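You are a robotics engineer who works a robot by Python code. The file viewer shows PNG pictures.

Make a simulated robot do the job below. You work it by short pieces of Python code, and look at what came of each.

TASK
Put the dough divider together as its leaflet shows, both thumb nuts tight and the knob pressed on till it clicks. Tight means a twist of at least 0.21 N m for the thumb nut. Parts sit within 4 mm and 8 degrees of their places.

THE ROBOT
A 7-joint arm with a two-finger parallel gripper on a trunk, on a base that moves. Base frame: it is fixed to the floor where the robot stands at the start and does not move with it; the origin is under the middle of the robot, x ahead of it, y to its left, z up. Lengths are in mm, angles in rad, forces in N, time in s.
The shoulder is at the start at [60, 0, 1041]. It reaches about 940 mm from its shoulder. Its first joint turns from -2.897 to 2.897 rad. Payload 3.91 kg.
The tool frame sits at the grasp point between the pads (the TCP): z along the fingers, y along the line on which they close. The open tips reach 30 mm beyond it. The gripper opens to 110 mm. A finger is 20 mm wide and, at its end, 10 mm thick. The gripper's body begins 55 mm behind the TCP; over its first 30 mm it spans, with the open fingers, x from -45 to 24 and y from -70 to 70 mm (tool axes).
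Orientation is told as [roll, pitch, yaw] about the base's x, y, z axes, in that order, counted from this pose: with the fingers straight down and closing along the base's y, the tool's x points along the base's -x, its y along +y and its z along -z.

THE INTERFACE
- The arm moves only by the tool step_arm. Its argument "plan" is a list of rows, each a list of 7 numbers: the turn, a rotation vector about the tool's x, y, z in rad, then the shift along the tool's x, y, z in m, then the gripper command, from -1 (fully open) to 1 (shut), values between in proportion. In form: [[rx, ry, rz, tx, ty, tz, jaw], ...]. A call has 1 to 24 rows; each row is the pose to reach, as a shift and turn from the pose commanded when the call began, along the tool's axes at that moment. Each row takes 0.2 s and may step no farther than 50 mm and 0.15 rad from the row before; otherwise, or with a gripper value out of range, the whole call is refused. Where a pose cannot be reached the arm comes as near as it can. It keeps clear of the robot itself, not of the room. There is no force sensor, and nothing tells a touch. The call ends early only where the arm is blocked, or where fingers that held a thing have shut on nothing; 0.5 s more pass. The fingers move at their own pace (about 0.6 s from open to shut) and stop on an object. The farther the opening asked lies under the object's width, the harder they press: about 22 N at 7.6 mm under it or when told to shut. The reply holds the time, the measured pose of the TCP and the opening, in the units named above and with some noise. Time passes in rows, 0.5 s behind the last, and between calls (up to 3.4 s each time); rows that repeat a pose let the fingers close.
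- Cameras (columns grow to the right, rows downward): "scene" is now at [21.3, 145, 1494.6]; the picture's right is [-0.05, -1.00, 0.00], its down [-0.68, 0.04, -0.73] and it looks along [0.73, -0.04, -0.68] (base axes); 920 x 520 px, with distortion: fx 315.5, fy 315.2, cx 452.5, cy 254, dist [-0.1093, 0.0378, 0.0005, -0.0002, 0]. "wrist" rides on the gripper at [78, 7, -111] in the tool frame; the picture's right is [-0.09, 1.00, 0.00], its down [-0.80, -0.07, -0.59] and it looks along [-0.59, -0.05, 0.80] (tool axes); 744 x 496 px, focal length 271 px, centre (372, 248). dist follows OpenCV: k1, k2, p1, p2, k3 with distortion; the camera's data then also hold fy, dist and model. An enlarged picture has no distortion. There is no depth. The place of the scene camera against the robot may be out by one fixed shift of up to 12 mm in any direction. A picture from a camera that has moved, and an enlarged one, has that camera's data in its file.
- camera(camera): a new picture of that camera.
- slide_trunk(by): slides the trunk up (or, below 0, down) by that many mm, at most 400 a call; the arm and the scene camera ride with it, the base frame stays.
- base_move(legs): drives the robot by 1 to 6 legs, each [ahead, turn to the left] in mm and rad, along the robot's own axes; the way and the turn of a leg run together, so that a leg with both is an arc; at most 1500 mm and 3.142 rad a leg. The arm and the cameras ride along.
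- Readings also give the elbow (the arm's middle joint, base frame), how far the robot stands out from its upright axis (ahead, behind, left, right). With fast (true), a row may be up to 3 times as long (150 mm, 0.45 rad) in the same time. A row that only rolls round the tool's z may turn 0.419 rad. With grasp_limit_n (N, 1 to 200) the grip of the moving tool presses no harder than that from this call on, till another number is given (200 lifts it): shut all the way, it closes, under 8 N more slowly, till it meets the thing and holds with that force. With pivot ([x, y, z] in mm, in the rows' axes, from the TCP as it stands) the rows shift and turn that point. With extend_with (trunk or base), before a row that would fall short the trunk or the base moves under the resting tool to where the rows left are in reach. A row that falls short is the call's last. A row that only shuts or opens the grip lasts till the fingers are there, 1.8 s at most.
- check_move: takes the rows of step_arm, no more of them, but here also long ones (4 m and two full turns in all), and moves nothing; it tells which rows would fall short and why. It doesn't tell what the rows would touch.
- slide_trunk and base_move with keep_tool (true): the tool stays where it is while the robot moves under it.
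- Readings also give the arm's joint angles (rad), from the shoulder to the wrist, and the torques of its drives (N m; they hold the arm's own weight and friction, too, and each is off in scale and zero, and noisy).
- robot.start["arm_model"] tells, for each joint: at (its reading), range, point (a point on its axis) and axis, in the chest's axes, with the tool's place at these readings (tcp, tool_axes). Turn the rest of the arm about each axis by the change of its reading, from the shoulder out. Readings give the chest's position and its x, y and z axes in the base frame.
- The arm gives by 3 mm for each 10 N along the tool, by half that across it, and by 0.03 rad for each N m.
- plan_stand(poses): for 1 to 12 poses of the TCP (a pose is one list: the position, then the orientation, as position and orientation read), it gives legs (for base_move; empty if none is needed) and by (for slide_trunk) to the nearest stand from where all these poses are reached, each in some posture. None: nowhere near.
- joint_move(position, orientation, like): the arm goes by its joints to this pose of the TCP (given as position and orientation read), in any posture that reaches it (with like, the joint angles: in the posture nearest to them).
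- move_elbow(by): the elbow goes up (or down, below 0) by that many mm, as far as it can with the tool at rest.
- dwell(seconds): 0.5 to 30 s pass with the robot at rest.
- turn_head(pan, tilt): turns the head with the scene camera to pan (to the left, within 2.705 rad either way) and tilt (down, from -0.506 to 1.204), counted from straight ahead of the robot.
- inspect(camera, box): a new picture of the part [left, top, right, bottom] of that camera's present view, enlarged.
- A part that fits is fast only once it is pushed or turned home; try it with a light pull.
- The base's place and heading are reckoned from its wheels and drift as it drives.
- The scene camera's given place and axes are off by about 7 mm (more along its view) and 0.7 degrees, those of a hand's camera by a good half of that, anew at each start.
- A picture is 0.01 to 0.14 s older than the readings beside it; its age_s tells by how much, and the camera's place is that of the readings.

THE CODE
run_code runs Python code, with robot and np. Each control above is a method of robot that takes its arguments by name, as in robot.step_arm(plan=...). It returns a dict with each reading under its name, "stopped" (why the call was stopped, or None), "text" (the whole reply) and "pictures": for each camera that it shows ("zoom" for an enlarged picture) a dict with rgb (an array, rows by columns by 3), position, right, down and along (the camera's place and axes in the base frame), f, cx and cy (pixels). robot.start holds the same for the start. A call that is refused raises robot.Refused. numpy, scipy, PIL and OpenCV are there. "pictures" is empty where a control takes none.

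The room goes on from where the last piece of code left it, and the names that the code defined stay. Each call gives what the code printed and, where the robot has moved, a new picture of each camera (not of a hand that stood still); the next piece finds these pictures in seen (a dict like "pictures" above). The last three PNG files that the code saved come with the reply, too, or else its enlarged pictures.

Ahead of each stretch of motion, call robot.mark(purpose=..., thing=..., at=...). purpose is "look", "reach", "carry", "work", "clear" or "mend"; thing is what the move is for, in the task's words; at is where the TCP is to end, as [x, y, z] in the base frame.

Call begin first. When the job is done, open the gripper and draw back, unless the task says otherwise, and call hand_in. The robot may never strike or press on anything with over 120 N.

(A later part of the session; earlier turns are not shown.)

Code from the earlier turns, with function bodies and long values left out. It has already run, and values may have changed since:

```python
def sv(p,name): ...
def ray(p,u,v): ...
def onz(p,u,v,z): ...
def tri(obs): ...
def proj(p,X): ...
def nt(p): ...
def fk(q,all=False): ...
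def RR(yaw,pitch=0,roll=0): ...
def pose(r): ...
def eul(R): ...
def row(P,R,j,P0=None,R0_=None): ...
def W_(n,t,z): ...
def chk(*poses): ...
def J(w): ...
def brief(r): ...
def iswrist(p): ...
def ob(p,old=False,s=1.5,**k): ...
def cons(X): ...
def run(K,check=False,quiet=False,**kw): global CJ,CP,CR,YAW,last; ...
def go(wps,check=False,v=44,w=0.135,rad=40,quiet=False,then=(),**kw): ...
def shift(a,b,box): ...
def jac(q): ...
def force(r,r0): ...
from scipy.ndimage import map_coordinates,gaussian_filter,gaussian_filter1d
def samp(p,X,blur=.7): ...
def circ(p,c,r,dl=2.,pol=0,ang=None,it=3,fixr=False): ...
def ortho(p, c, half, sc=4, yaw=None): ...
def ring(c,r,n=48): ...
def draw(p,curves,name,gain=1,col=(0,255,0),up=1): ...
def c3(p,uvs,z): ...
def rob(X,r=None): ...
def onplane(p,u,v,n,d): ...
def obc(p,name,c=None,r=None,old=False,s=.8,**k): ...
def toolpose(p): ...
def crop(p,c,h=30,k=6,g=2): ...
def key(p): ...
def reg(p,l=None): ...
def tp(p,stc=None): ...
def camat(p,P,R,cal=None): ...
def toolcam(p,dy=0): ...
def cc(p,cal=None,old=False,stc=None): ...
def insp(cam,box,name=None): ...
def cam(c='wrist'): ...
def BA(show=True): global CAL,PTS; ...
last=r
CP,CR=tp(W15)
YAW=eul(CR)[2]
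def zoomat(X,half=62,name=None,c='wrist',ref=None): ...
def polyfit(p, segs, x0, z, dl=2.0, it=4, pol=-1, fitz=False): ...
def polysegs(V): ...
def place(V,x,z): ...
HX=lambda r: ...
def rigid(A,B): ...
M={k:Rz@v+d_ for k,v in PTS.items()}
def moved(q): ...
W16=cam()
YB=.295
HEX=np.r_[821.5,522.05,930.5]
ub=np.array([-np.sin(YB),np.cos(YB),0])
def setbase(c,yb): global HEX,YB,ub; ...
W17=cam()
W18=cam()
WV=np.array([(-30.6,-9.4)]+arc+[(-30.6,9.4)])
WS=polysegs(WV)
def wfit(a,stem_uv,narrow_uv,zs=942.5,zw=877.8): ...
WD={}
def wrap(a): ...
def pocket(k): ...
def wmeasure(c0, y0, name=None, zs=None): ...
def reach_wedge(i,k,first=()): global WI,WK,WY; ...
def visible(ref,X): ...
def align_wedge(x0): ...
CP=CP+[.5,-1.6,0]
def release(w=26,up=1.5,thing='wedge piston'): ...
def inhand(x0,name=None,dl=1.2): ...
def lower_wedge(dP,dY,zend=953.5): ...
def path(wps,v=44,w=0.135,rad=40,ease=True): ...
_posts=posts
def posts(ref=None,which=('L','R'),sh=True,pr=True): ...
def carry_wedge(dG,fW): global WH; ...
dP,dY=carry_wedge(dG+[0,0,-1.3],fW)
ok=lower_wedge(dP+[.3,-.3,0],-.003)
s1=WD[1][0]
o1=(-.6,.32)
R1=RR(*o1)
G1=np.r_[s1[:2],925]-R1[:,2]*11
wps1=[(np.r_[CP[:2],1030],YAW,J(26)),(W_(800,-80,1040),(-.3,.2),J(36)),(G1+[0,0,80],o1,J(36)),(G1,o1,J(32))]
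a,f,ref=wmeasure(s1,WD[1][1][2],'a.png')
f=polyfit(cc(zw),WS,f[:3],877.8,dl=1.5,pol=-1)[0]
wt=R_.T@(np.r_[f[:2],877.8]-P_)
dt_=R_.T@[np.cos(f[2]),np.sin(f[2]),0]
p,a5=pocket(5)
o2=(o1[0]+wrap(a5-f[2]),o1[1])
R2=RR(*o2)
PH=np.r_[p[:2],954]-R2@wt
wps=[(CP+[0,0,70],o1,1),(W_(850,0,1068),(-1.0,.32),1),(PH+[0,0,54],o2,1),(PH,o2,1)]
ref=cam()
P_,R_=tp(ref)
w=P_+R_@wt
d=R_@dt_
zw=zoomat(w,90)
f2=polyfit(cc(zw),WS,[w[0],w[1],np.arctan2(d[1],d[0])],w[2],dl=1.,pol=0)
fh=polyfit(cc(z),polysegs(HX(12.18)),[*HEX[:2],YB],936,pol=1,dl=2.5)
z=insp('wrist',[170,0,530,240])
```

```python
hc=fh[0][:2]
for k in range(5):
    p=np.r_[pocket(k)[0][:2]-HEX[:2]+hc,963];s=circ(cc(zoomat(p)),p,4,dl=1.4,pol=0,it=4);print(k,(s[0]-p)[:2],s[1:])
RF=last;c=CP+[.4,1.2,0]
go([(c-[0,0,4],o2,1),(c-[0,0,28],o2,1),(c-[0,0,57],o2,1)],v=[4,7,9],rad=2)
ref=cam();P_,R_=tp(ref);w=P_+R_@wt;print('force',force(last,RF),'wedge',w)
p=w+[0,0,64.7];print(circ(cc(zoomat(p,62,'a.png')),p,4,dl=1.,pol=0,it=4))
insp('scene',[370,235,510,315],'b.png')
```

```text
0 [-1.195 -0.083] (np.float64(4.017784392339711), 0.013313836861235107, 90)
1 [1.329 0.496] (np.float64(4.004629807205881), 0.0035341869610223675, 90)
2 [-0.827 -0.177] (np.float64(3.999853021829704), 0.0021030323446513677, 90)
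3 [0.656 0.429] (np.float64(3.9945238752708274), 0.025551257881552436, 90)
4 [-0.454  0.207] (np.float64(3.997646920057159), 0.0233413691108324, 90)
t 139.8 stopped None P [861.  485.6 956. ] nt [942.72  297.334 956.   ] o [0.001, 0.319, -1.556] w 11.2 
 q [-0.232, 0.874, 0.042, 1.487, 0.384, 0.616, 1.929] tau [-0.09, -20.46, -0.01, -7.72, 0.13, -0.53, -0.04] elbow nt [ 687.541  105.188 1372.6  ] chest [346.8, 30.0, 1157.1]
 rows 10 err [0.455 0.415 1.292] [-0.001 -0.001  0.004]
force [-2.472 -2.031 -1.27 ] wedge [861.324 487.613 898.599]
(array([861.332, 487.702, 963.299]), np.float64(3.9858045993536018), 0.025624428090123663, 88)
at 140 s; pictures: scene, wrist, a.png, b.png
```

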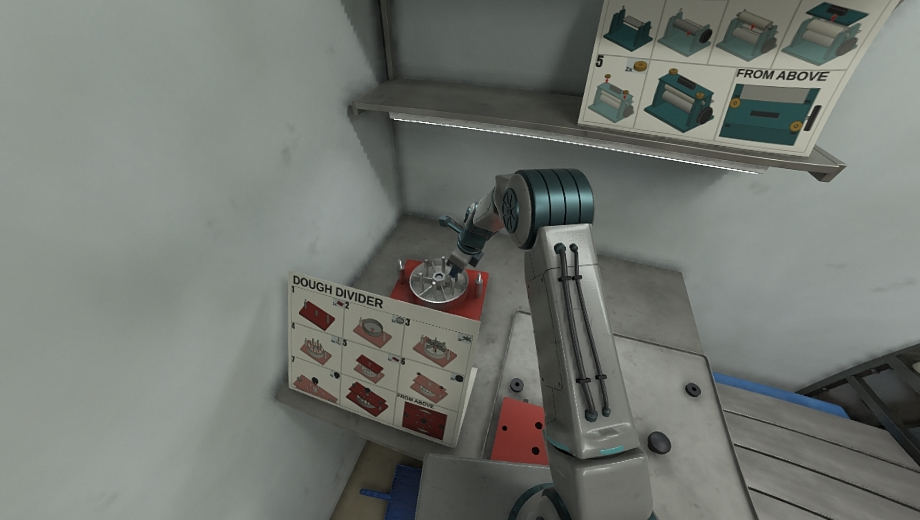

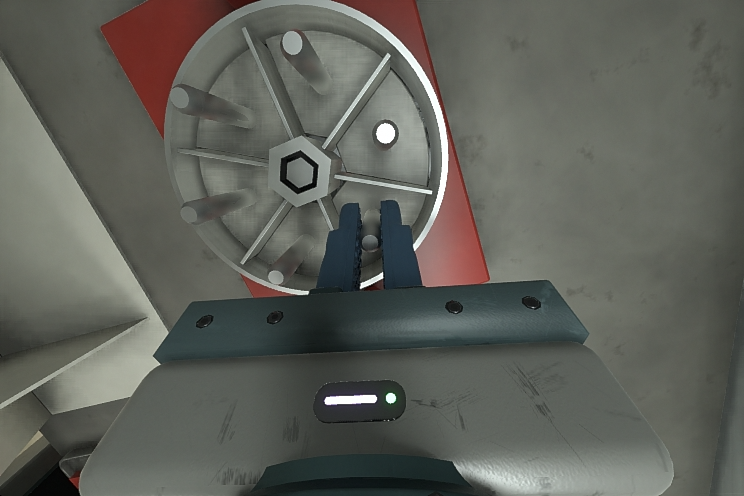

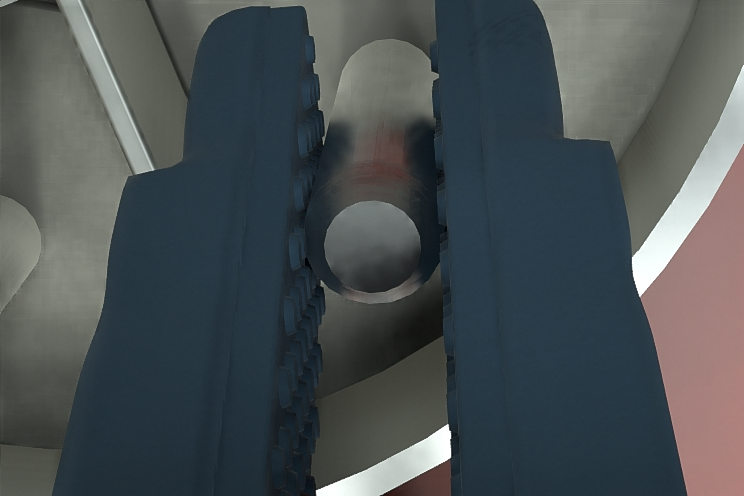

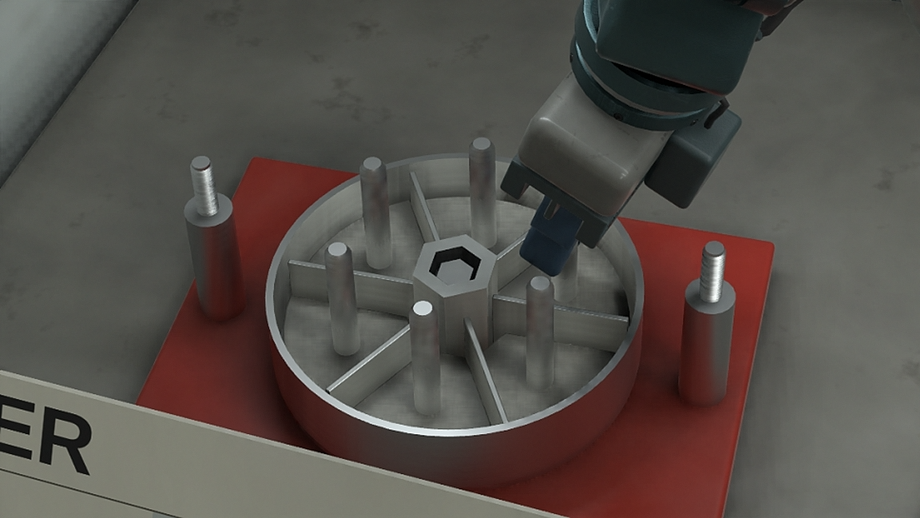

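```python
z=zoomat(HEX+[0,0,5],62);fh=polyfit(cc(z),polysegs(HX(12.18)),[*HEX[:2],YB],936,pol=1,dl=2.5);print('hub',fh,'last stem off',np.array([861.33,487.7])-(pocket(5)[0][:2]-HEX[:2]+fh[0][:2]))
release(up=1)
hd=np.array(last['chest axes'][0]);hd[2]=0;PL=M['boss'].copy();d=M['hL']-M['hR'];YP=np.arctan2(-d[0],d[1]);print(PL,YP)
robot.mark(purpose='reach',thing='top plate',at=list(np.r_[PL[:2],917]))
wps=[(np.r_[CP[:2],1030],o2,J(26)),(W_(850,60,1040),(-.6,.1),J(46)),(np.r_[(PL+hd*130)[:2],1000],YP,J(48))]
go(wps,check=True,v=[35,46,46],rad=[20,80])
go(wps,v=[35,46,46],rad=[20,80])
insp('scene',[370,235,510,315],'b.png');STAND=last['robot x, y, heading'];print(STAND)
def drive(legs):
    global last,CP,CR,YAW
    last=robot.base_move(legs=legs);brief(last);print(last['robot x, y, heading']);CP,CR=tp(cam());YAW=eul(CR)[2]
drive([[-130,0]])
W20=insp('wrist',[170,30,590,310],'a.png')
```

```text
hub (array([823.151, 522.307,   0.298,  -0.06 ]), 0.005783179496234844, 48, 48) last stem off [0.184 0.895]
[579.766  83.399 910.391] 0.21428320476740217
17 every row is in reach
t 144.5 stopped None P [698.1 136.1 998.5] nt [711.158 -10.994 998.5  ] o [0.002, -0.002, 0.213] w 47.3 
 q [0.368, 0.283, 0.243, 2.475, -0.171, 0.396, 0.223] tau [-0.11, -10.57, -0.11, -5.55, -0.07, 0.19, 0.02] elbow nt [ 543.985  -43.778 1511.9  ] chest [346.9, 30.2, 1157.2]
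 rows 17 err [-0.733  0.506 -1.5  ] [ 0.002 -0.002 -0.001]
[346.2, 30.1, 0.41]
t 146.1 stopped None P [ 578.1   81.1 1000.5] nt [ 582.387  -40.028 1000.5  ] o [0.001, -0.003, 0.209] w 47.3 
 q [0.368, 0.283, 0.243, 2.473, -0.171, 0.398, 0.225] tau [-0.02, -10.55, 0.2, -5.2, 0.01, 0.01, -0.02] elbow nt [ 413.897  -69.366 1512.1  ] chest [224.7, -23.0, 1158.1]
[223.2, -22.4, 0.409]
at 146 s; pictures: scene, wrist, b.png, a.png
```

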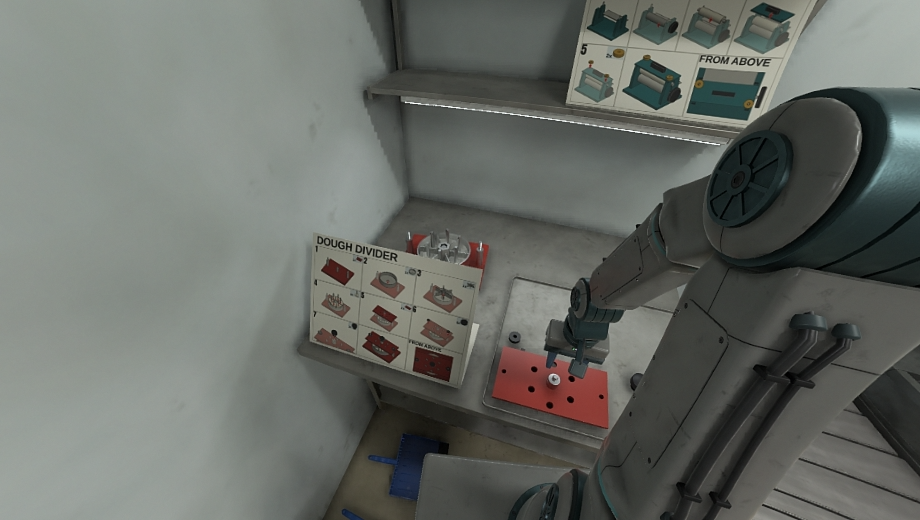

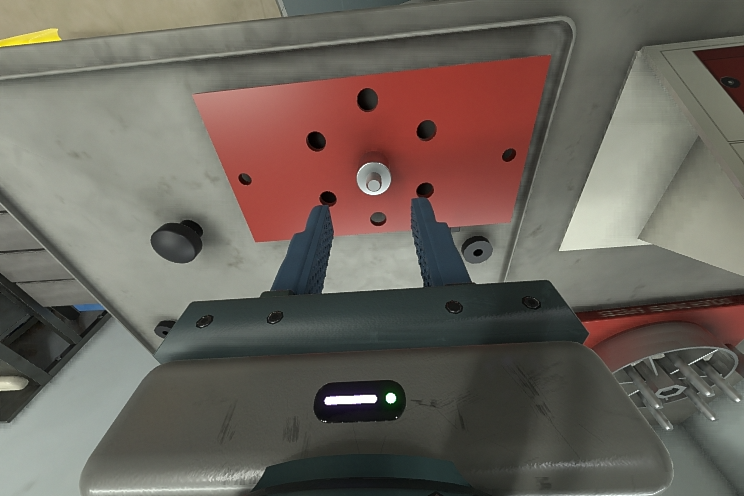

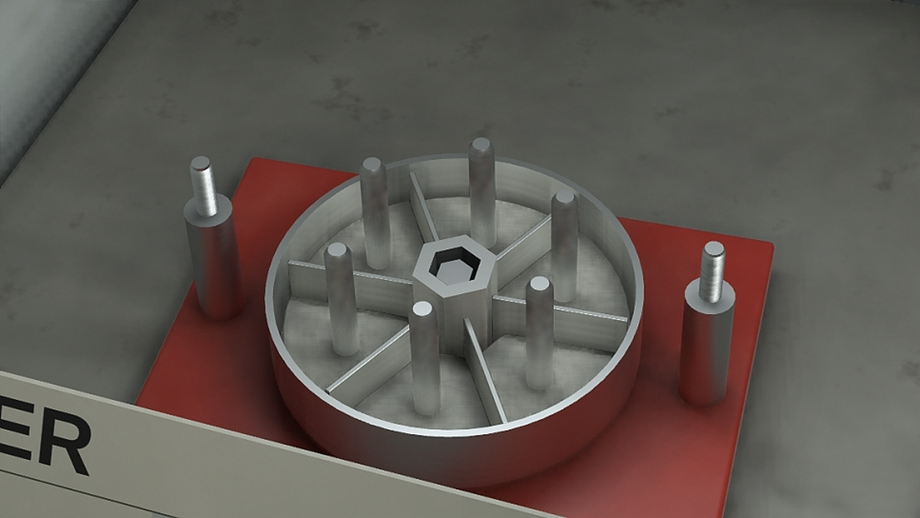

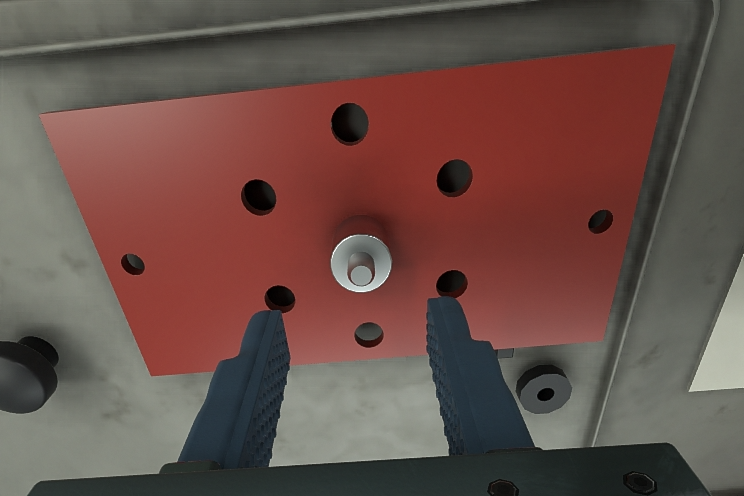

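```python
ref=cam();WK4=insp('wrist',[115,200,239,283],'b.png');WKn=zoomat(M['nut1'],62,'c.png')
H={}
for n,uv in (('L',(600,221)),('R',(133,264))):
    c=onz(cc(W20),*uv,884.5);res=circ(cc(zoomat(c,ref=ref)),c,5.75,dl=1.2,pol=0);print(res,res[0]-M['h'+n]);H[n]=res[0]
d=H['L']-H['R'];YP=np.arctan2(-d[0],d[1]);PL=(H['L']+H['R'])/2;print(PL,YP,np.linalg.norm(d))
zb=zoomat(PL+[0,0,26],ref=ref);print(circ(cc(zb),PL+[0,0,26],13.4,dl=1.5,pol=-1),circ(cc(zb),PL+[0,0,38],4.5,dl=1.,pol=0))
print('nut1',circ(cc(WKn),M['nut1'],5.25,dl=2.5,pol=1),M['nut1'])
GPL=np.r_[PL[:2],917.5]
go([(GPL+[0,0,45],YP,J(46)),(GPL,YP,J(44))],v=[25,16],rad=15)
def platehand(zt=33,g=None):
    o={}
    for n,y in (('L',115),('R',-115)):
        c=np.array([0,y,zt]) if g is None else g[n];u,v=proj(toolcam(ref),c)[0];z=insp('wrist',[u-62,v-41,u+62,v+41])
        res=circ(toolcam(z),c,5.75,dl=3 if g is None else 1.2,pol=0,it=5);print(n,res);o[n]=res[0];o['z'+n]=z
    d=o['L']-o['R'];print('plate in hand',(o['L']+o['R'])/2,np.linalg.norm(d),np.arctan2(d[0],d[1]));return o
oh=platehand();print(tp(cam())[0]-CP)
```

```text
(array([554.399, 195.737, 884.5  ]), np.float64(5.748395511763077), 0.026430518489781285, 90) [-0.9    0.033  0.046]
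(array([603.587, -29.058, 884.5  ]), np.float64(5.747891873535066), 0.0249170310472695, 90) [-0.623 -0.011 -0.045]
[578.993  83.34  884.5  ] 0.21541771820678002 230.11374939815875
(array([578.781,  83.305, 910.5  ]), np.float64(13.424467097220145), 0.05223023164631169, 90) (array([579.251,  83.339, 922.5  ]), np.float64(4.703147317843317), 0.08338583097400454, 90)
nut1 (array([661.606, 209.615, 879.633]), np.float64(5.277568504734886), 0.028240589048381448, 90) [662.539 208.616 879.633]
t 147.7 stopped None P [578.9  84.  917.6] nt [583.769 -37.355 917.6  ] o [-0.001, -0.002, 0.218] w 44.2 
 q [0.206, 0.541, 0.075, 2.473, -0.288, 0.133, 0.335] tau [-0.18, -12.56, -0.18, -2.06, -0.04, -0.02, 0.0] elbow nt [ 504.728  -55.934 1467.4  ] chest [225.1, -22.8, 1158.1]
 rows 6 err [-0.093  0.66   0.1  ] [-0.001 -0.002  0.003]
L (array([  0.188, 114.192,  33.   ]), np.float64(5.7244332008711885), 0.024597654904777944, 90)
R (array([   1.01 , -115.187,   33.   ]), np.float64(5.739030534965915), 0.02650340711332211, 90)
plate in hand [ 0.599 -0.497 33.   ] 229.38010144719175 -0.0035825016608767076
[0.268 0.248 0.065]
at 148 s; pictures: scene, wrist, b.png, c.png
```

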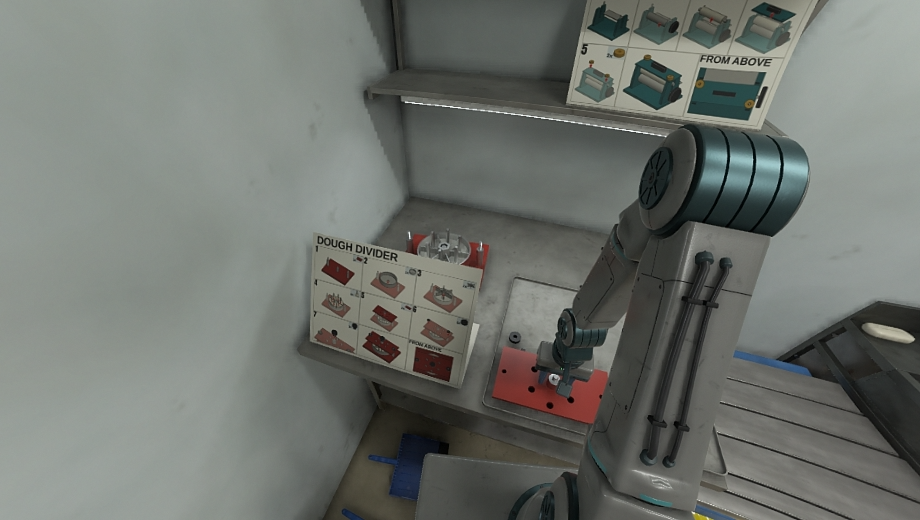

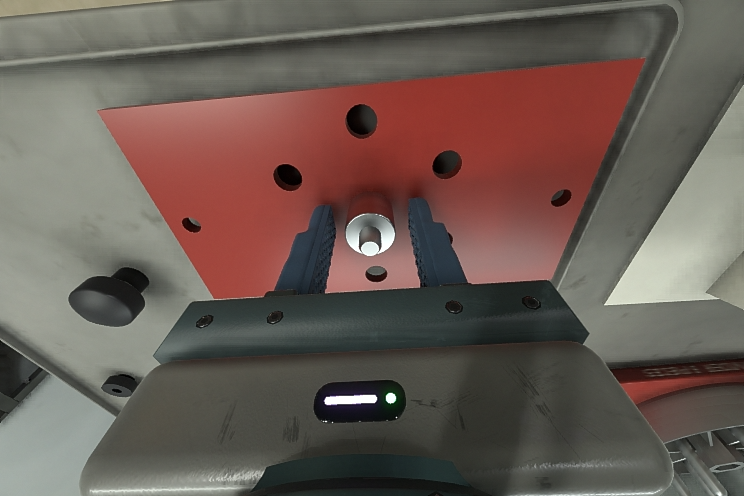

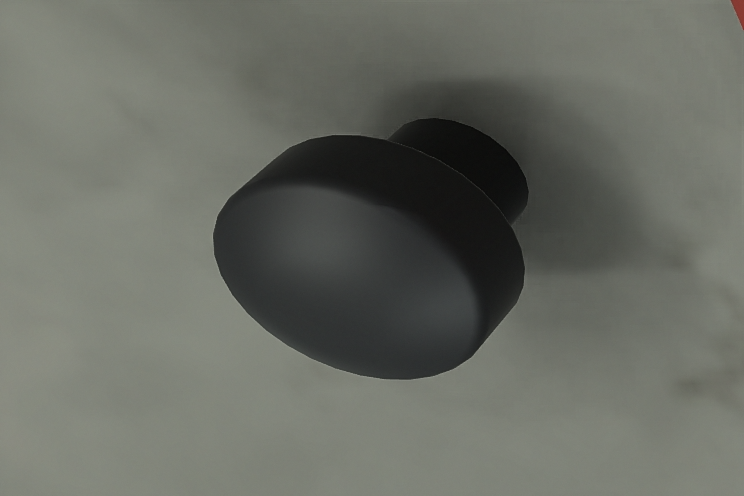

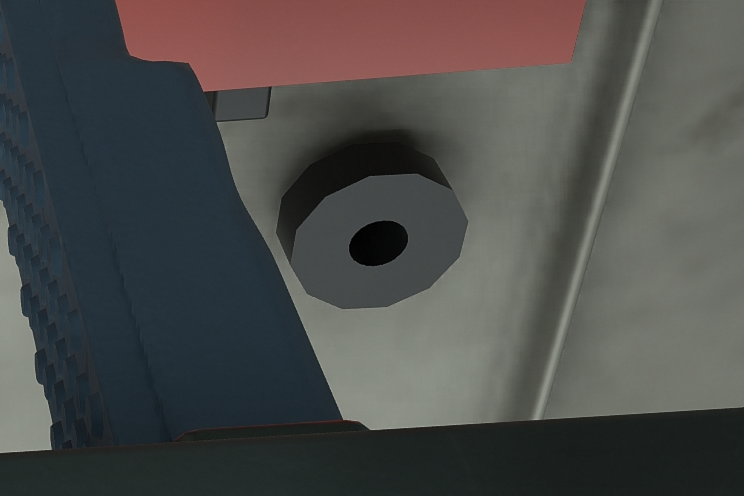

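```python
WK5=insp('wrist',[48,255,172,338],'b.png');WN5=insp('wrist',[60,345,184,428],'c.png')
go([(CP+CR@[.5,-.5,0],YP,1)],then=[1,1]);RF=last
oh0=platehand()
robot.mark(purpose='carry',thing='top plate',at=list(np.r_[HEX[:2],985]))
go([(CP+[0,0,25],YP,1),(CP+[15,0,110],YP,1)],v=[10,22],rad=10)
print(force(last,RF));oh=platehand()
```

```text
t 148.7 stopped None P [578.9  83.8 917.3] nt [583.727 -37.551 917.3  ] o [-0.001, -0.002, 0.217] w 27.5 
 q [0.204, 0.541, 0.073, 2.473, -0.288, 0.133, 0.335] tau [0.44, -12.89, 0.58, -2.5, 0.03, 0.0, -0.06] elbow nt [ 501.711  -55.706 1464.9  ] chest [225.2, -22.9, 1158.1]
 rows 3 err [ 0.289  1.055 -0.2  ] [-0.001 -0.002  0.002]
L (array([ -0.049, 114.891,  33.   ]), np.float64(5.743019132910302), 0.024359372011848457, 90)
R (array([   0.803, -114.961,   33.   ]), np.float64(5.747114926722168), 0.02571541901152896, 90)
plate in hand [ 0.377 -0.035 33.   ] 229.85300318727468 -0.0037083484723110342
t 150.8 stopped None P [ 594.6   84.7 1026.4] nt [ 599.275  -39.913 1026.4  ] o [-0.001, -0.002, 0.218] w 27.5 
 q [0.398, 0.234, 0.271, 2.41, -0.127, 0.506, 0.166] tau [0.39, -11.98, 0.15, -8.76, 0.06, -0.02, -0.04] elbow nt [ 398.575  -69.812 1517.3  ] chest [224.9, -23.1, 1157.9]
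 rows 8 err [ 0.989  1.955 -1.1  ] [-0.001 -0.002  0.003]
[12.191  2.586 -5.501]
L (array([ -0.04 , 114.867,  33.   ]), np.float64(5.74691413051772), 0.026082673984281435, 90)
R (array([   0.78 , -114.969,   33.   ]), np.float64(5.744768060920814), 0.026236785863593237, 90)
plate in hand [ 0.37  -0.051 33.   ] 229.83682996143276 -0.0035698040921089964
at 151 s; pictures: scene, wrist, b.png, c.png
```

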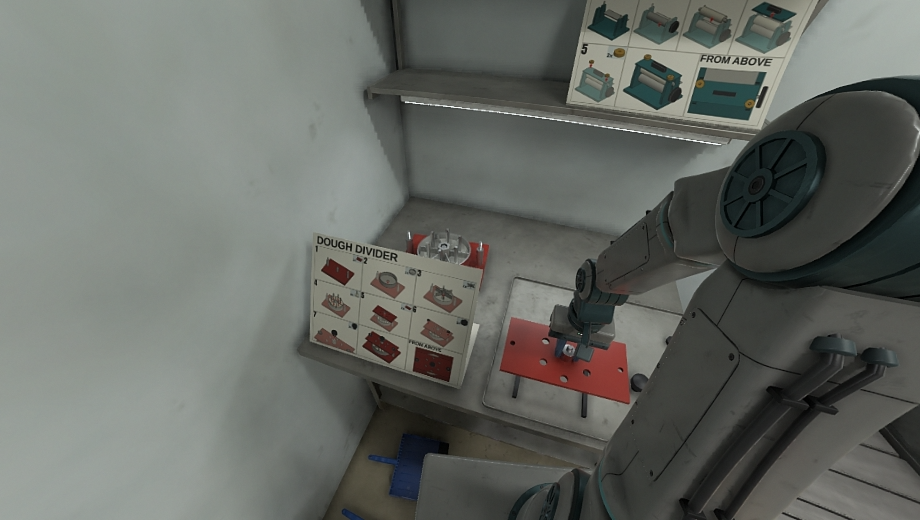

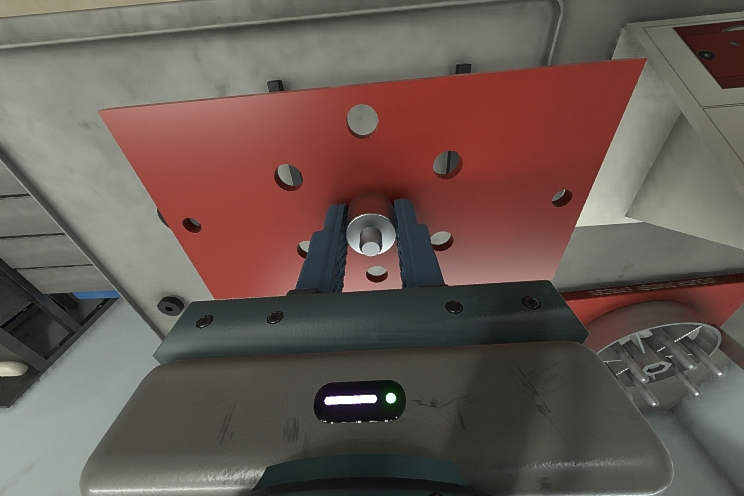

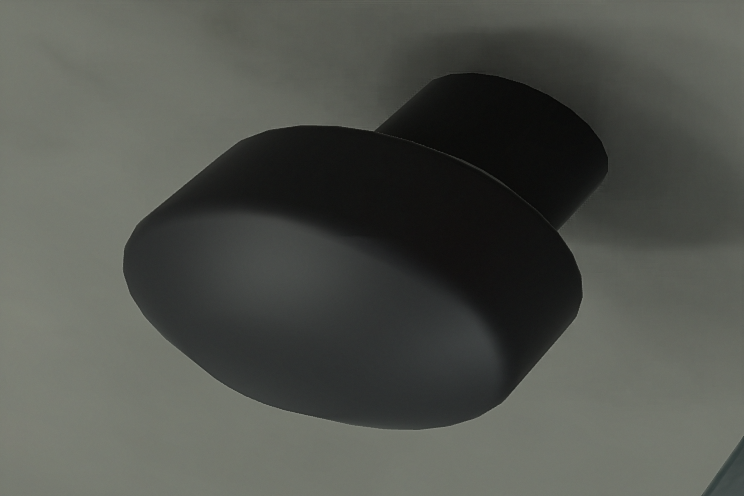

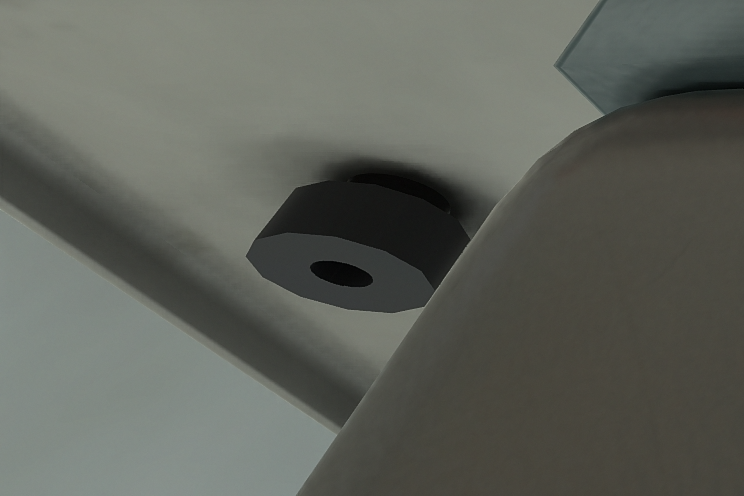

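```python
BSEG=[((-40,135),(-96,135)),((-100,130),(-100,-130)),((-96,-135),(-40,-135))]
def baseedges(p,c,yb,dl=3):
    # returns edge points (left, front, right) in the base plate's frame
    a=cc(p);ux=np.array([np.cos(yb),np.sin(yb),0]);uy_=np.array([-np.sin(yb),np.cos(yb),0]);out=[]
    for P,Nn in ([np.c_[np.linspace(-94,-72,14),np.full(14,135.)],(0,1)],[np.c_[np.full(60,-100.),np.linspace(-125,125,60)],(-1,0)],[np.c_[np.linspace(-94,-72,14),np.full(14,-135.)],(0,-1)]):
        s=np.linspace(-dl-2,dl+2,201);Q=P[:,None]+np.array(Nn)*s[None,:,None];X=np.r_[c[:2],879.5]+Q[...,:1]*ux+Q[...,1:]*uy_
        I=samp(a,X);red=(I[...,0]-I[...,1])/(I.sum(2)+20);g=-gaussian_filter1d(red,8,axis=1,order=1);ok=~np.isnan(g).any(1);i=np.nan_to_num(g).argmax(1)
        out.append((P+np.array(Nn)*s[i][:,None])[ok])
    L,F,R=out;k=np.polyfit(F[:,1],F[:,0],1)
    return np.array([k[1],k[0]*1e3,np.median(L[:,1]) if len(L) else np.nan,np.median(R[:,1]) if len(R) else np.nan,len(L),len(F),len(R)])
print(baseedges(W16,[821.5,522.05],.295),baseedges(W17,[821.25,522.6],.2955),baseedges(W18,[821.7,523.02],.2958),sep='\n')
drive([[126,0]])
yt=YB+.0036;PT_=HEX-RR(yt)@[.37,-.05,0]
wps=[(W_(880,40,1040),.25,1),(np.r_[PT_[:2],1040],yt,1),(np.r_[PT_[:2],1021],yt,1)]
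go(wps,check=True,v=[36,40,8],rad=[80,10])
go(wps,v=[36,40,8],rad=[80,10])
ref=cam();print(tp(ref)[0]-CP);oh=platehand(g=oh);print(baseedges(ref,HEX,YB))
insp('scene',[370,220,510,300],'b.png');sv(oh['zL'],'a.png');sv(oh['zR'],'c.png')
```

```text
[ -99.901    2.379  133.9   -134.85    14.      39.      14.   ]
[ -99.823    1.963  134.    -134.95    14.      35.      14.   ]
[ -99.836   -0.63   133.8   -134.65    11.      20.      14.   ]
t 152.5 stopped None P [ 713.2  134.  1026. ] nt [ 725.499  -16.166 1026.   ] o [-0.001, -0.002, 0.217] w 27.5 
 q [0.398, 0.234, 0.269, 2.41, -0.127, 0.506, 0.168] tau [0.16, -12.56, 0.26, -8.29, 0.02, -0.08, -0.03] elbow nt [ 525.021  -45.499 1519.7  ] chest [343.0, 27.1, 1157.5]
[341.5, 24.2, 0.412]
16 every row is in reach
t 156.5 stopped None P [ 823.1  525.6 1022.4] nt [ 913.897  344.298 1022.4  ] o [0.003, -0.001, 0.303] w 27.5 
 q [-0.276, 0.887, 0.274, 1.234, -0.243, 1.049, 0.681] tau [0.14, -26.72, 1.66, -13.18, 0.01, 0.05, -0.02] elbow nt [ 676.854  125.737 1370.7  ] chest [342.9, 27.9, 1157.8]
 rows 16 err [0.661 3.143 1.4  ] [ 0.003 -0.     0.004]
[0.935 2.022 1.848]
L (array([  0.007, 114.872,  33.   ]), np.float64(5.745103474624519), 0.026333950883385082, 90)
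R (array([   0.815, -114.93 ,   33.   ]), np.float64(5.753545971972501), 0.026464653274629768, 90)
plate in hand [ 0.411 -0.029 33.   ] 229.8039278235645 -0.003517820034416899
[ -99.1      3.025  133.85  -135.3     14.      38.      14.   ]
at 157 s; pictures: scene, wrist, b.png, a.png, c.png
```

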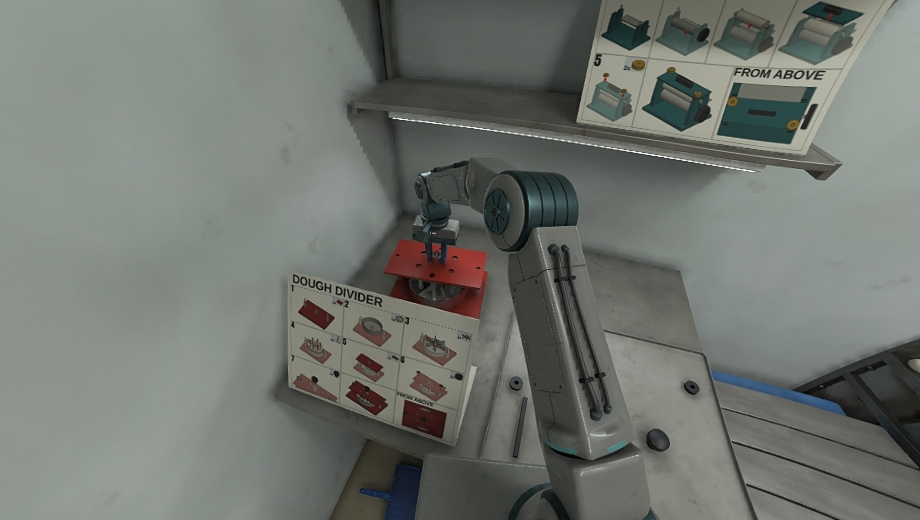

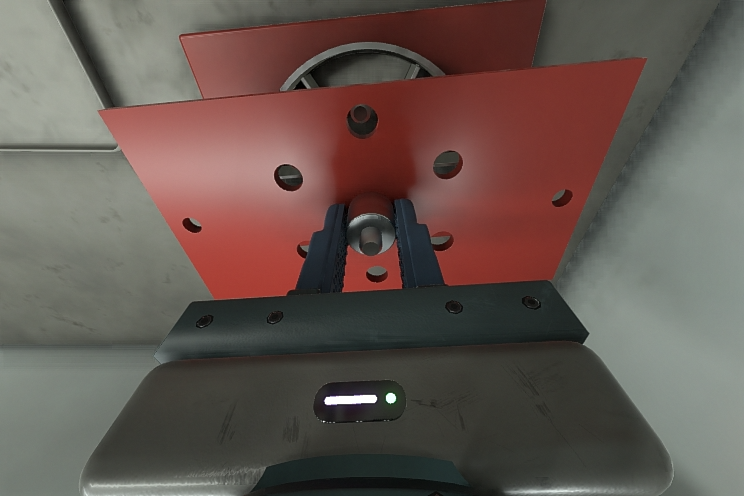

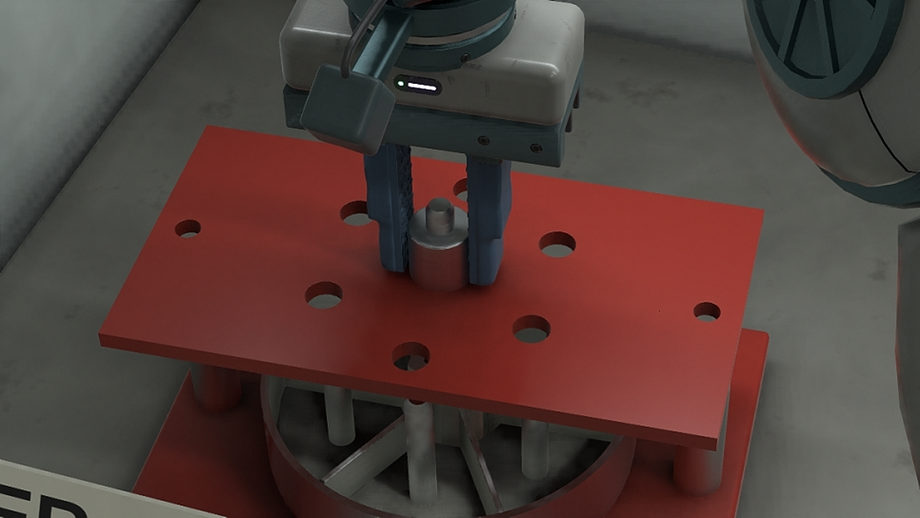

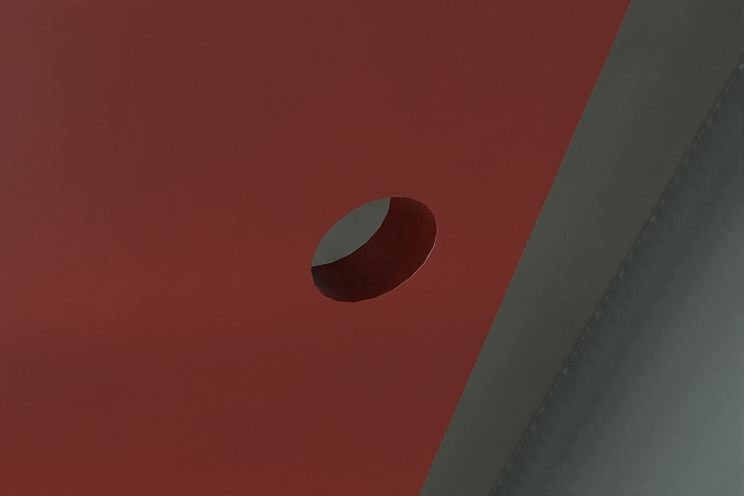

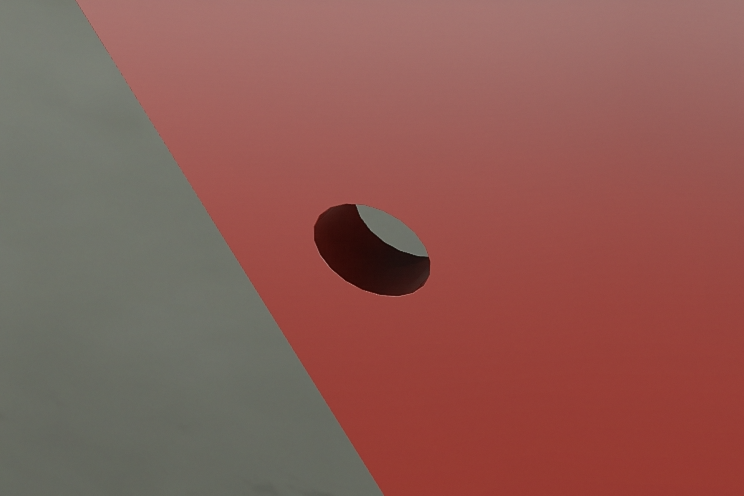

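```python
ux=np.array([np.cos(YB),np.sin(YB),0])
def plate_off():
    global oh
    ref=cam();oh=platehand(g=oh);b=baseedges(ref,HEX,YB);P_,R_=tp(ref)
    c=HEX+ux*(b[0]+99.86)+ub*((b[2]+b[3])/2+.47);yb=YB-(b[1]-2.1)*1e-3
    L=P_+R_@(oh['L']+[0,0,6]);Rr=P_+R_@(oh['R']+[0,0,6]);d=L-Rr;dy=yb-np.arctan2(-d[0],d[1]);o=c-(L+Rr)/2
    p=np.r_[(c-52*ux)[:2]+[1.2,.4],963.5];s=circ(cc(zoomat(p,62,'a.png',ref=ref)),p,4,dl=1.2,pol=0,it=4)
    print(b,'base',c,'offset',o[:2],'dyaw',dy,'z under L,R',L[2],Rr[2],'stem check',(s[0]-p)[:2],s[1:],'cmd err',P_-CP);return np.r_[o[:2],0],dy
dP,dY=plate_off()
go([(CP+dP*.9-[0,0,5.5],YAW+dY,1)],v=4)
dP,dY=plate_off()
```

```text
L (array([  0.006, 114.871,  33.   ]), np.float64(5.743742787569528), 0.026458774115881933, 90)
R (array([   0.816, -114.93 ,   33.   ]), np.float64(5.753577813303327), 0.02596691713526722, 90)
plate in hand [ 0.411 -0.029 33.   ] 229.80232704877056 -0.003522449726764286
[ -99.105    3.063  133.85  -135.3     14.      38.      14.   ] base [822.897 522.276 930.5  ] offset [-0.064 -2.175] dyaw -0.004932739590244761 z under L,R 984.2194922971177 983.4755570246109 stem check [0.205 0.038] (np.float64(3.9841014074008188), 0.025118537657250917, 84) cmd err [0.935 2.022 1.848]
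t 157.3 stopped None P [ 821.4  521.6 1016.3] nt [ 911.408  340.735 1016.3  ] o [0.002, 0.0, 0.296] w 27.5 
 q [-0.274, 0.885, 0.271, 1.257, -0.241, 1.03, 0.689] tau [-0.16, -26.0, 1.52, -13.47, -0.03, 0.1, 0.0] elbow nt [ 675.271  122.597 1371.9  ] chest [342.8, 27.8, 1157.8]
 rows 2 err [-0.981  1.101  0.8  ] [0.002 0.001 0.002]
L (array([  0.003, 114.88 ,  33.   ]), np.float64(5.741174975387513), 0.026198974891064708, 90)
R (array([   0.817, -114.929,   33.   ]), np.float64(5.755890762630709), 0.0258091097372537, 90)
plate in hand [ 0.41  -0.025 33.   ] 229.81035181655534 -0.003541988765816961
[ -99.451    1.527  133.375 -135.25    14.      44.      14.   ] base [822.628 521.972 930.5  ] offset [1.799 0.95 ] dyaw 0.004749694841195973 z under L,R 978.123631870905 977.558816505962 stem check [0.075 0.185] (np.float64(3.9723322145917295), 0.024085334894168975, 90) cmd err [-1.139  0.574  1.341]
at 157 s; pictures: scene, wrist, a.png
```

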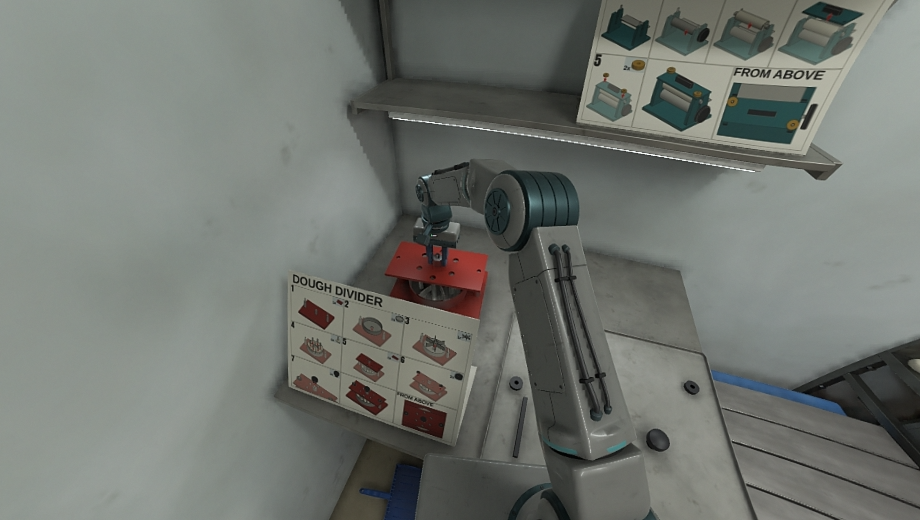

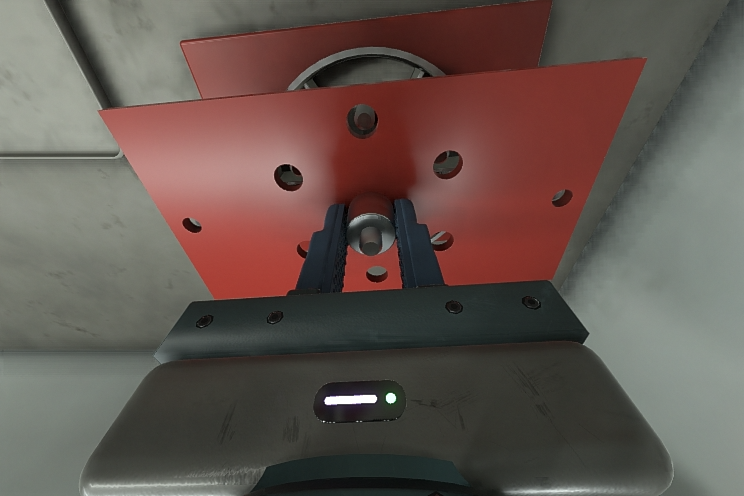

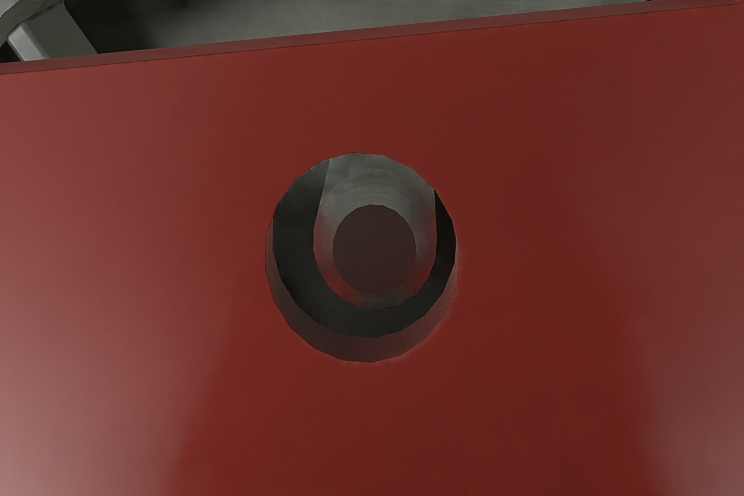

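```python
go([(CP+dP*.75-[0,0,.7],YAW+dY*.6,1)],v=.8)
dP,dY=plate_off()
```

```text
t 158.6 stopped None P [ 823.8  522.7 1014.8] nt [ 913.983  341.316 1014.8  ] o [0.001, 0.0, 0.296] w 27.5 
 q [-0.274, 0.89, 0.271, 1.246, -0.241, 1.033, 0.688] tau [-0.35, -26.89, 1.65, -12.76, 0.07, -0.07, 0.01] elbow nt [ 679.667  126.473 1368.4  ] chest [342.9, 27.9, 1157.8]
 rows 4 err [0.07  1.488 0.   ] [ 0.001  0.    -0.001]
L (array([  0.007, 114.867,  33.   ]), np.float64(5.746561314552118), 0.025070592829302463, 90)
R (array([   0.818, -114.93 ,   33.   ]), np.float64(5.757080936073143), 0.025457271902888046, 90)
plate in hand [ 0.413 -0.031 33.   ] 229.7985808896047 -0.0035254267894988555
[ -99.154    3.061  133.05  -135.      14.      37.      14.   ] base [822.923 522.023 930.5  ] offset [-0.135 -0.15 ] dyaw 0.0032579990786675284 z under L,R 976.3980483905375 976.1443480200072 stem check [-0.105  0.276] (np.float64(3.9661285769044503), 0.024304069864979905, 85) cmd err [-0.25   1.077  0.471]
at 159 s; pictures: scene, wrist, a.png
```

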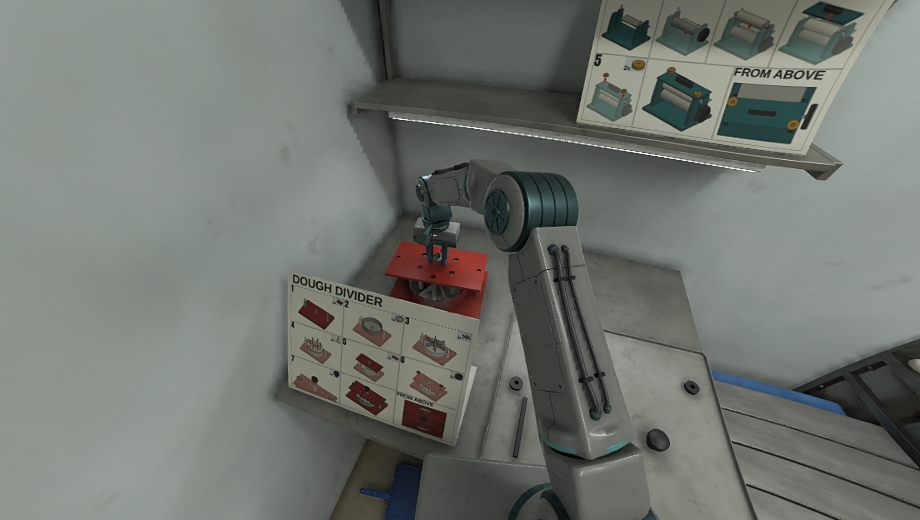

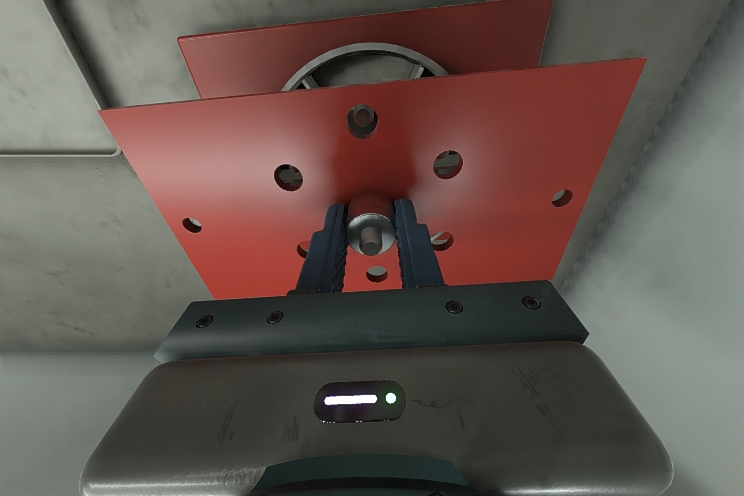

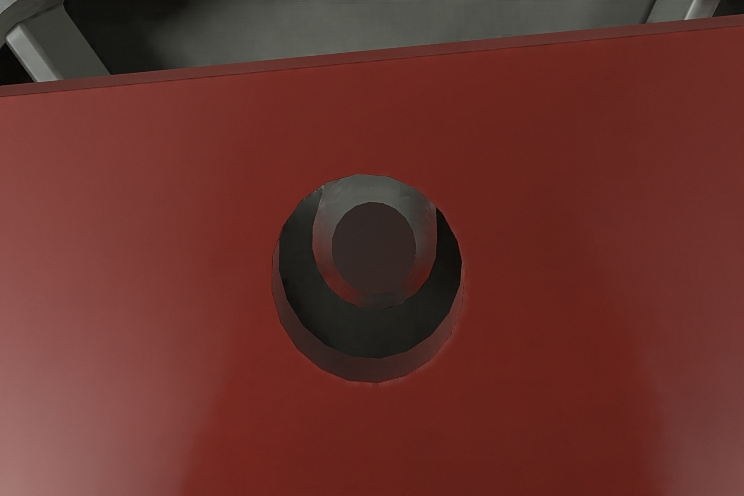

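```python
RF=last
go([(CP-[0,0,11],YAW+.002,1)],v=2.5)
print(force(last,RF));oh=platehand(g=oh);print(tp(cam())[0]-CP)
insp('scene',[370,220,510,300],'b.png')
```

```text
t 160.0 stopped None P [ 823.9  523.9 1004.9] nt [ 914.329  342.47  1004.9  ] o [0.001, 0.002, 0.296] w 27.5 
 q [-0.276, 0.906, 0.265, 1.25, -0.243, 1.016, 0.688] tau [0.22, -26.69, 1.66, -13.17, 0.02, 0.11, -0.05] elbow nt [ 680.108  123.722 1363.4  ] chest [342.9, 28.0, 1157.8]
 rows 6 err [0.17  2.688 1.1  ] [ 0.     0.002 -0.003]
[ 0.857  0.135 -0.273]
L (array([  0.074, 115.   ,  33.   ]), np.float64(5.803069448173291), 0.05776637144853547, 80)
R (array([   0.459, -114.831,   33.   ]), np.float64(5.465220699147528), 0.15665309660184068, 73)
plate in hand [ 0.266  0.085 33.   ] 229.83104447767863 -0.001674808934861991
[0.148 1.498 1.161]
at 160 s; pictures: scene, wrist, b.png
```

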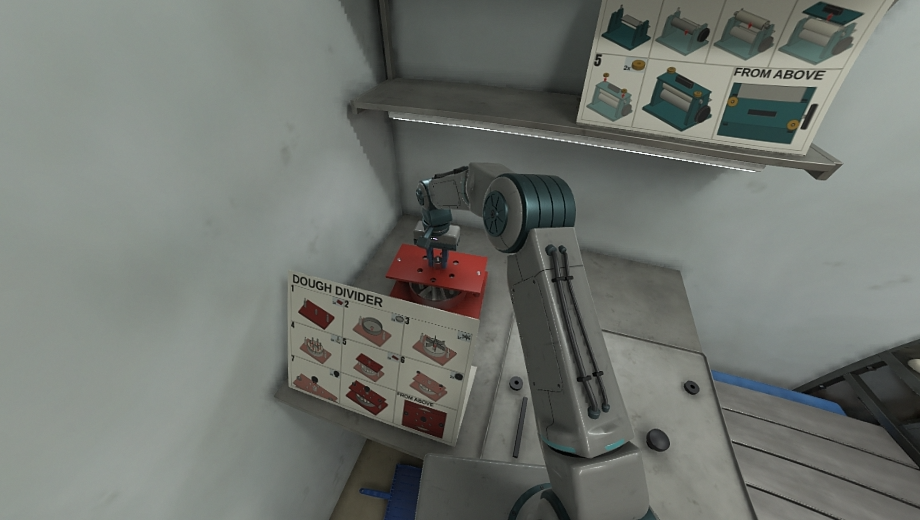

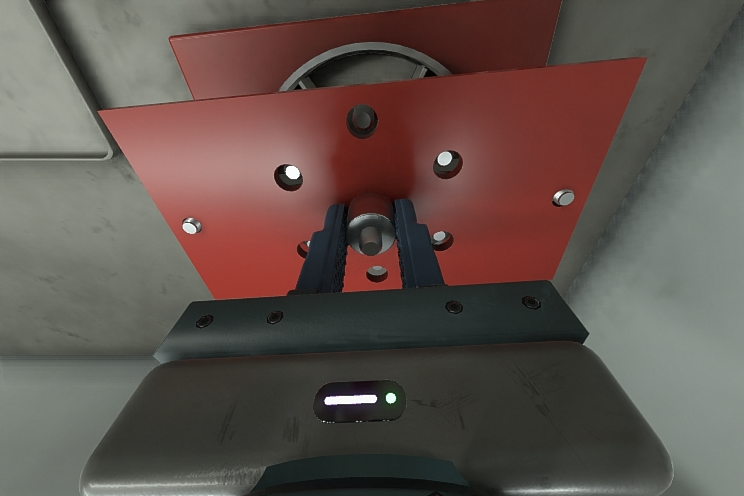

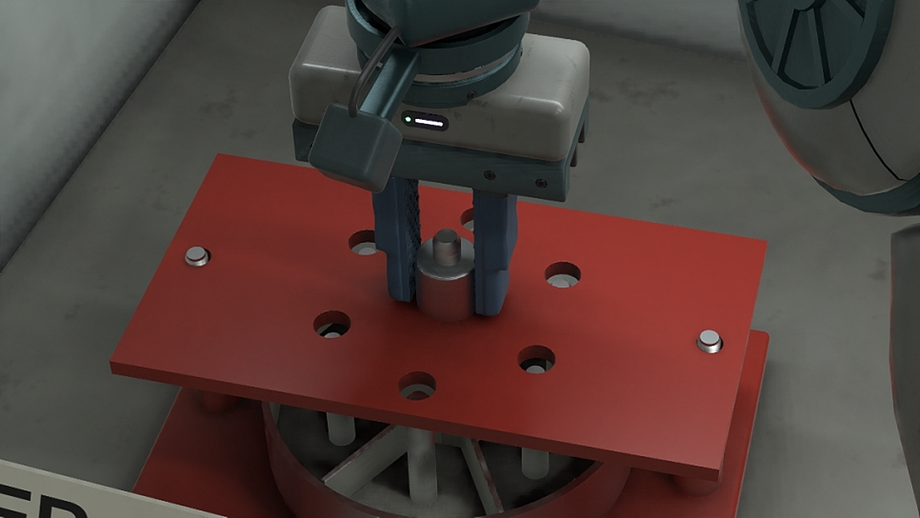

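```python
RF=last
go([(np.r_[CP[:2],981.5],YAW,1)],v=4)
print(force(last,RF));ref=cam();print(tp(ref)[0])
o=posts(ref,sh=False)
insp('scene',[370,220,510,300],'b.png');insp('wrist',[240,90,500,290],'a.png')
print(_posts(ref,sh=False)['ctop'], 'stud top below TCP',tp(ref)[0][2]-o['ctop'][2])
```

```text
t 161.8 stopped None P [823.6 522.9 986.2] nt [913.829 341.553 986.2  ] o [0.003, 0.0, 0.297] w 27.5 
 q [-0.281, 0.93, 0.258, 1.258, -0.248, 0.981, 0.689] tau [-0.09, -22.7, 1.44, -9.6, -0.12, 0.22, -0.16] elbow nt [ 683.011  129.242 1355.7  ] chest [342.6, 27.5, 1157.9]
 rows 8 err [-0.13   1.688  4.7  ] [ 0.003  0.001 -0.002]
[-2.804 -2.377 -5.709]
[823.391 522.37  986.647]
L None (array([789.147, 633.323, 975.2  ]), np.float64(4.007349464521532), 0.026128103196743524, 90)
R None (array([856.464, 412.779, 975.2  ]), np.float64(4.0124834073027555), 0.025502150121800904, 90)
top centre [822.806 523.051 975.2  ] dist 230.58856530503178 yaw 0.2962503846639833
 scaled top [822.6   523.006 975.523]
L None (array([789.146, 633.323, 975.2  ]), np.float64(4.006809503439859), 0.025520648500360288, 90)
R None (array([856.465, 412.778, 975.2  ]), np.float64(4.013408403184913), 0.025265497478352383, 90)
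top centre [822.805 523.051 975.2  ] dist 230.59009522556295 yaw 0.29625525118688834
[822.805 523.051 975.2  ] stud top below TCP 11.124629406203326
at 162 s; pictures: scene, wrist, b.png, a.png
```

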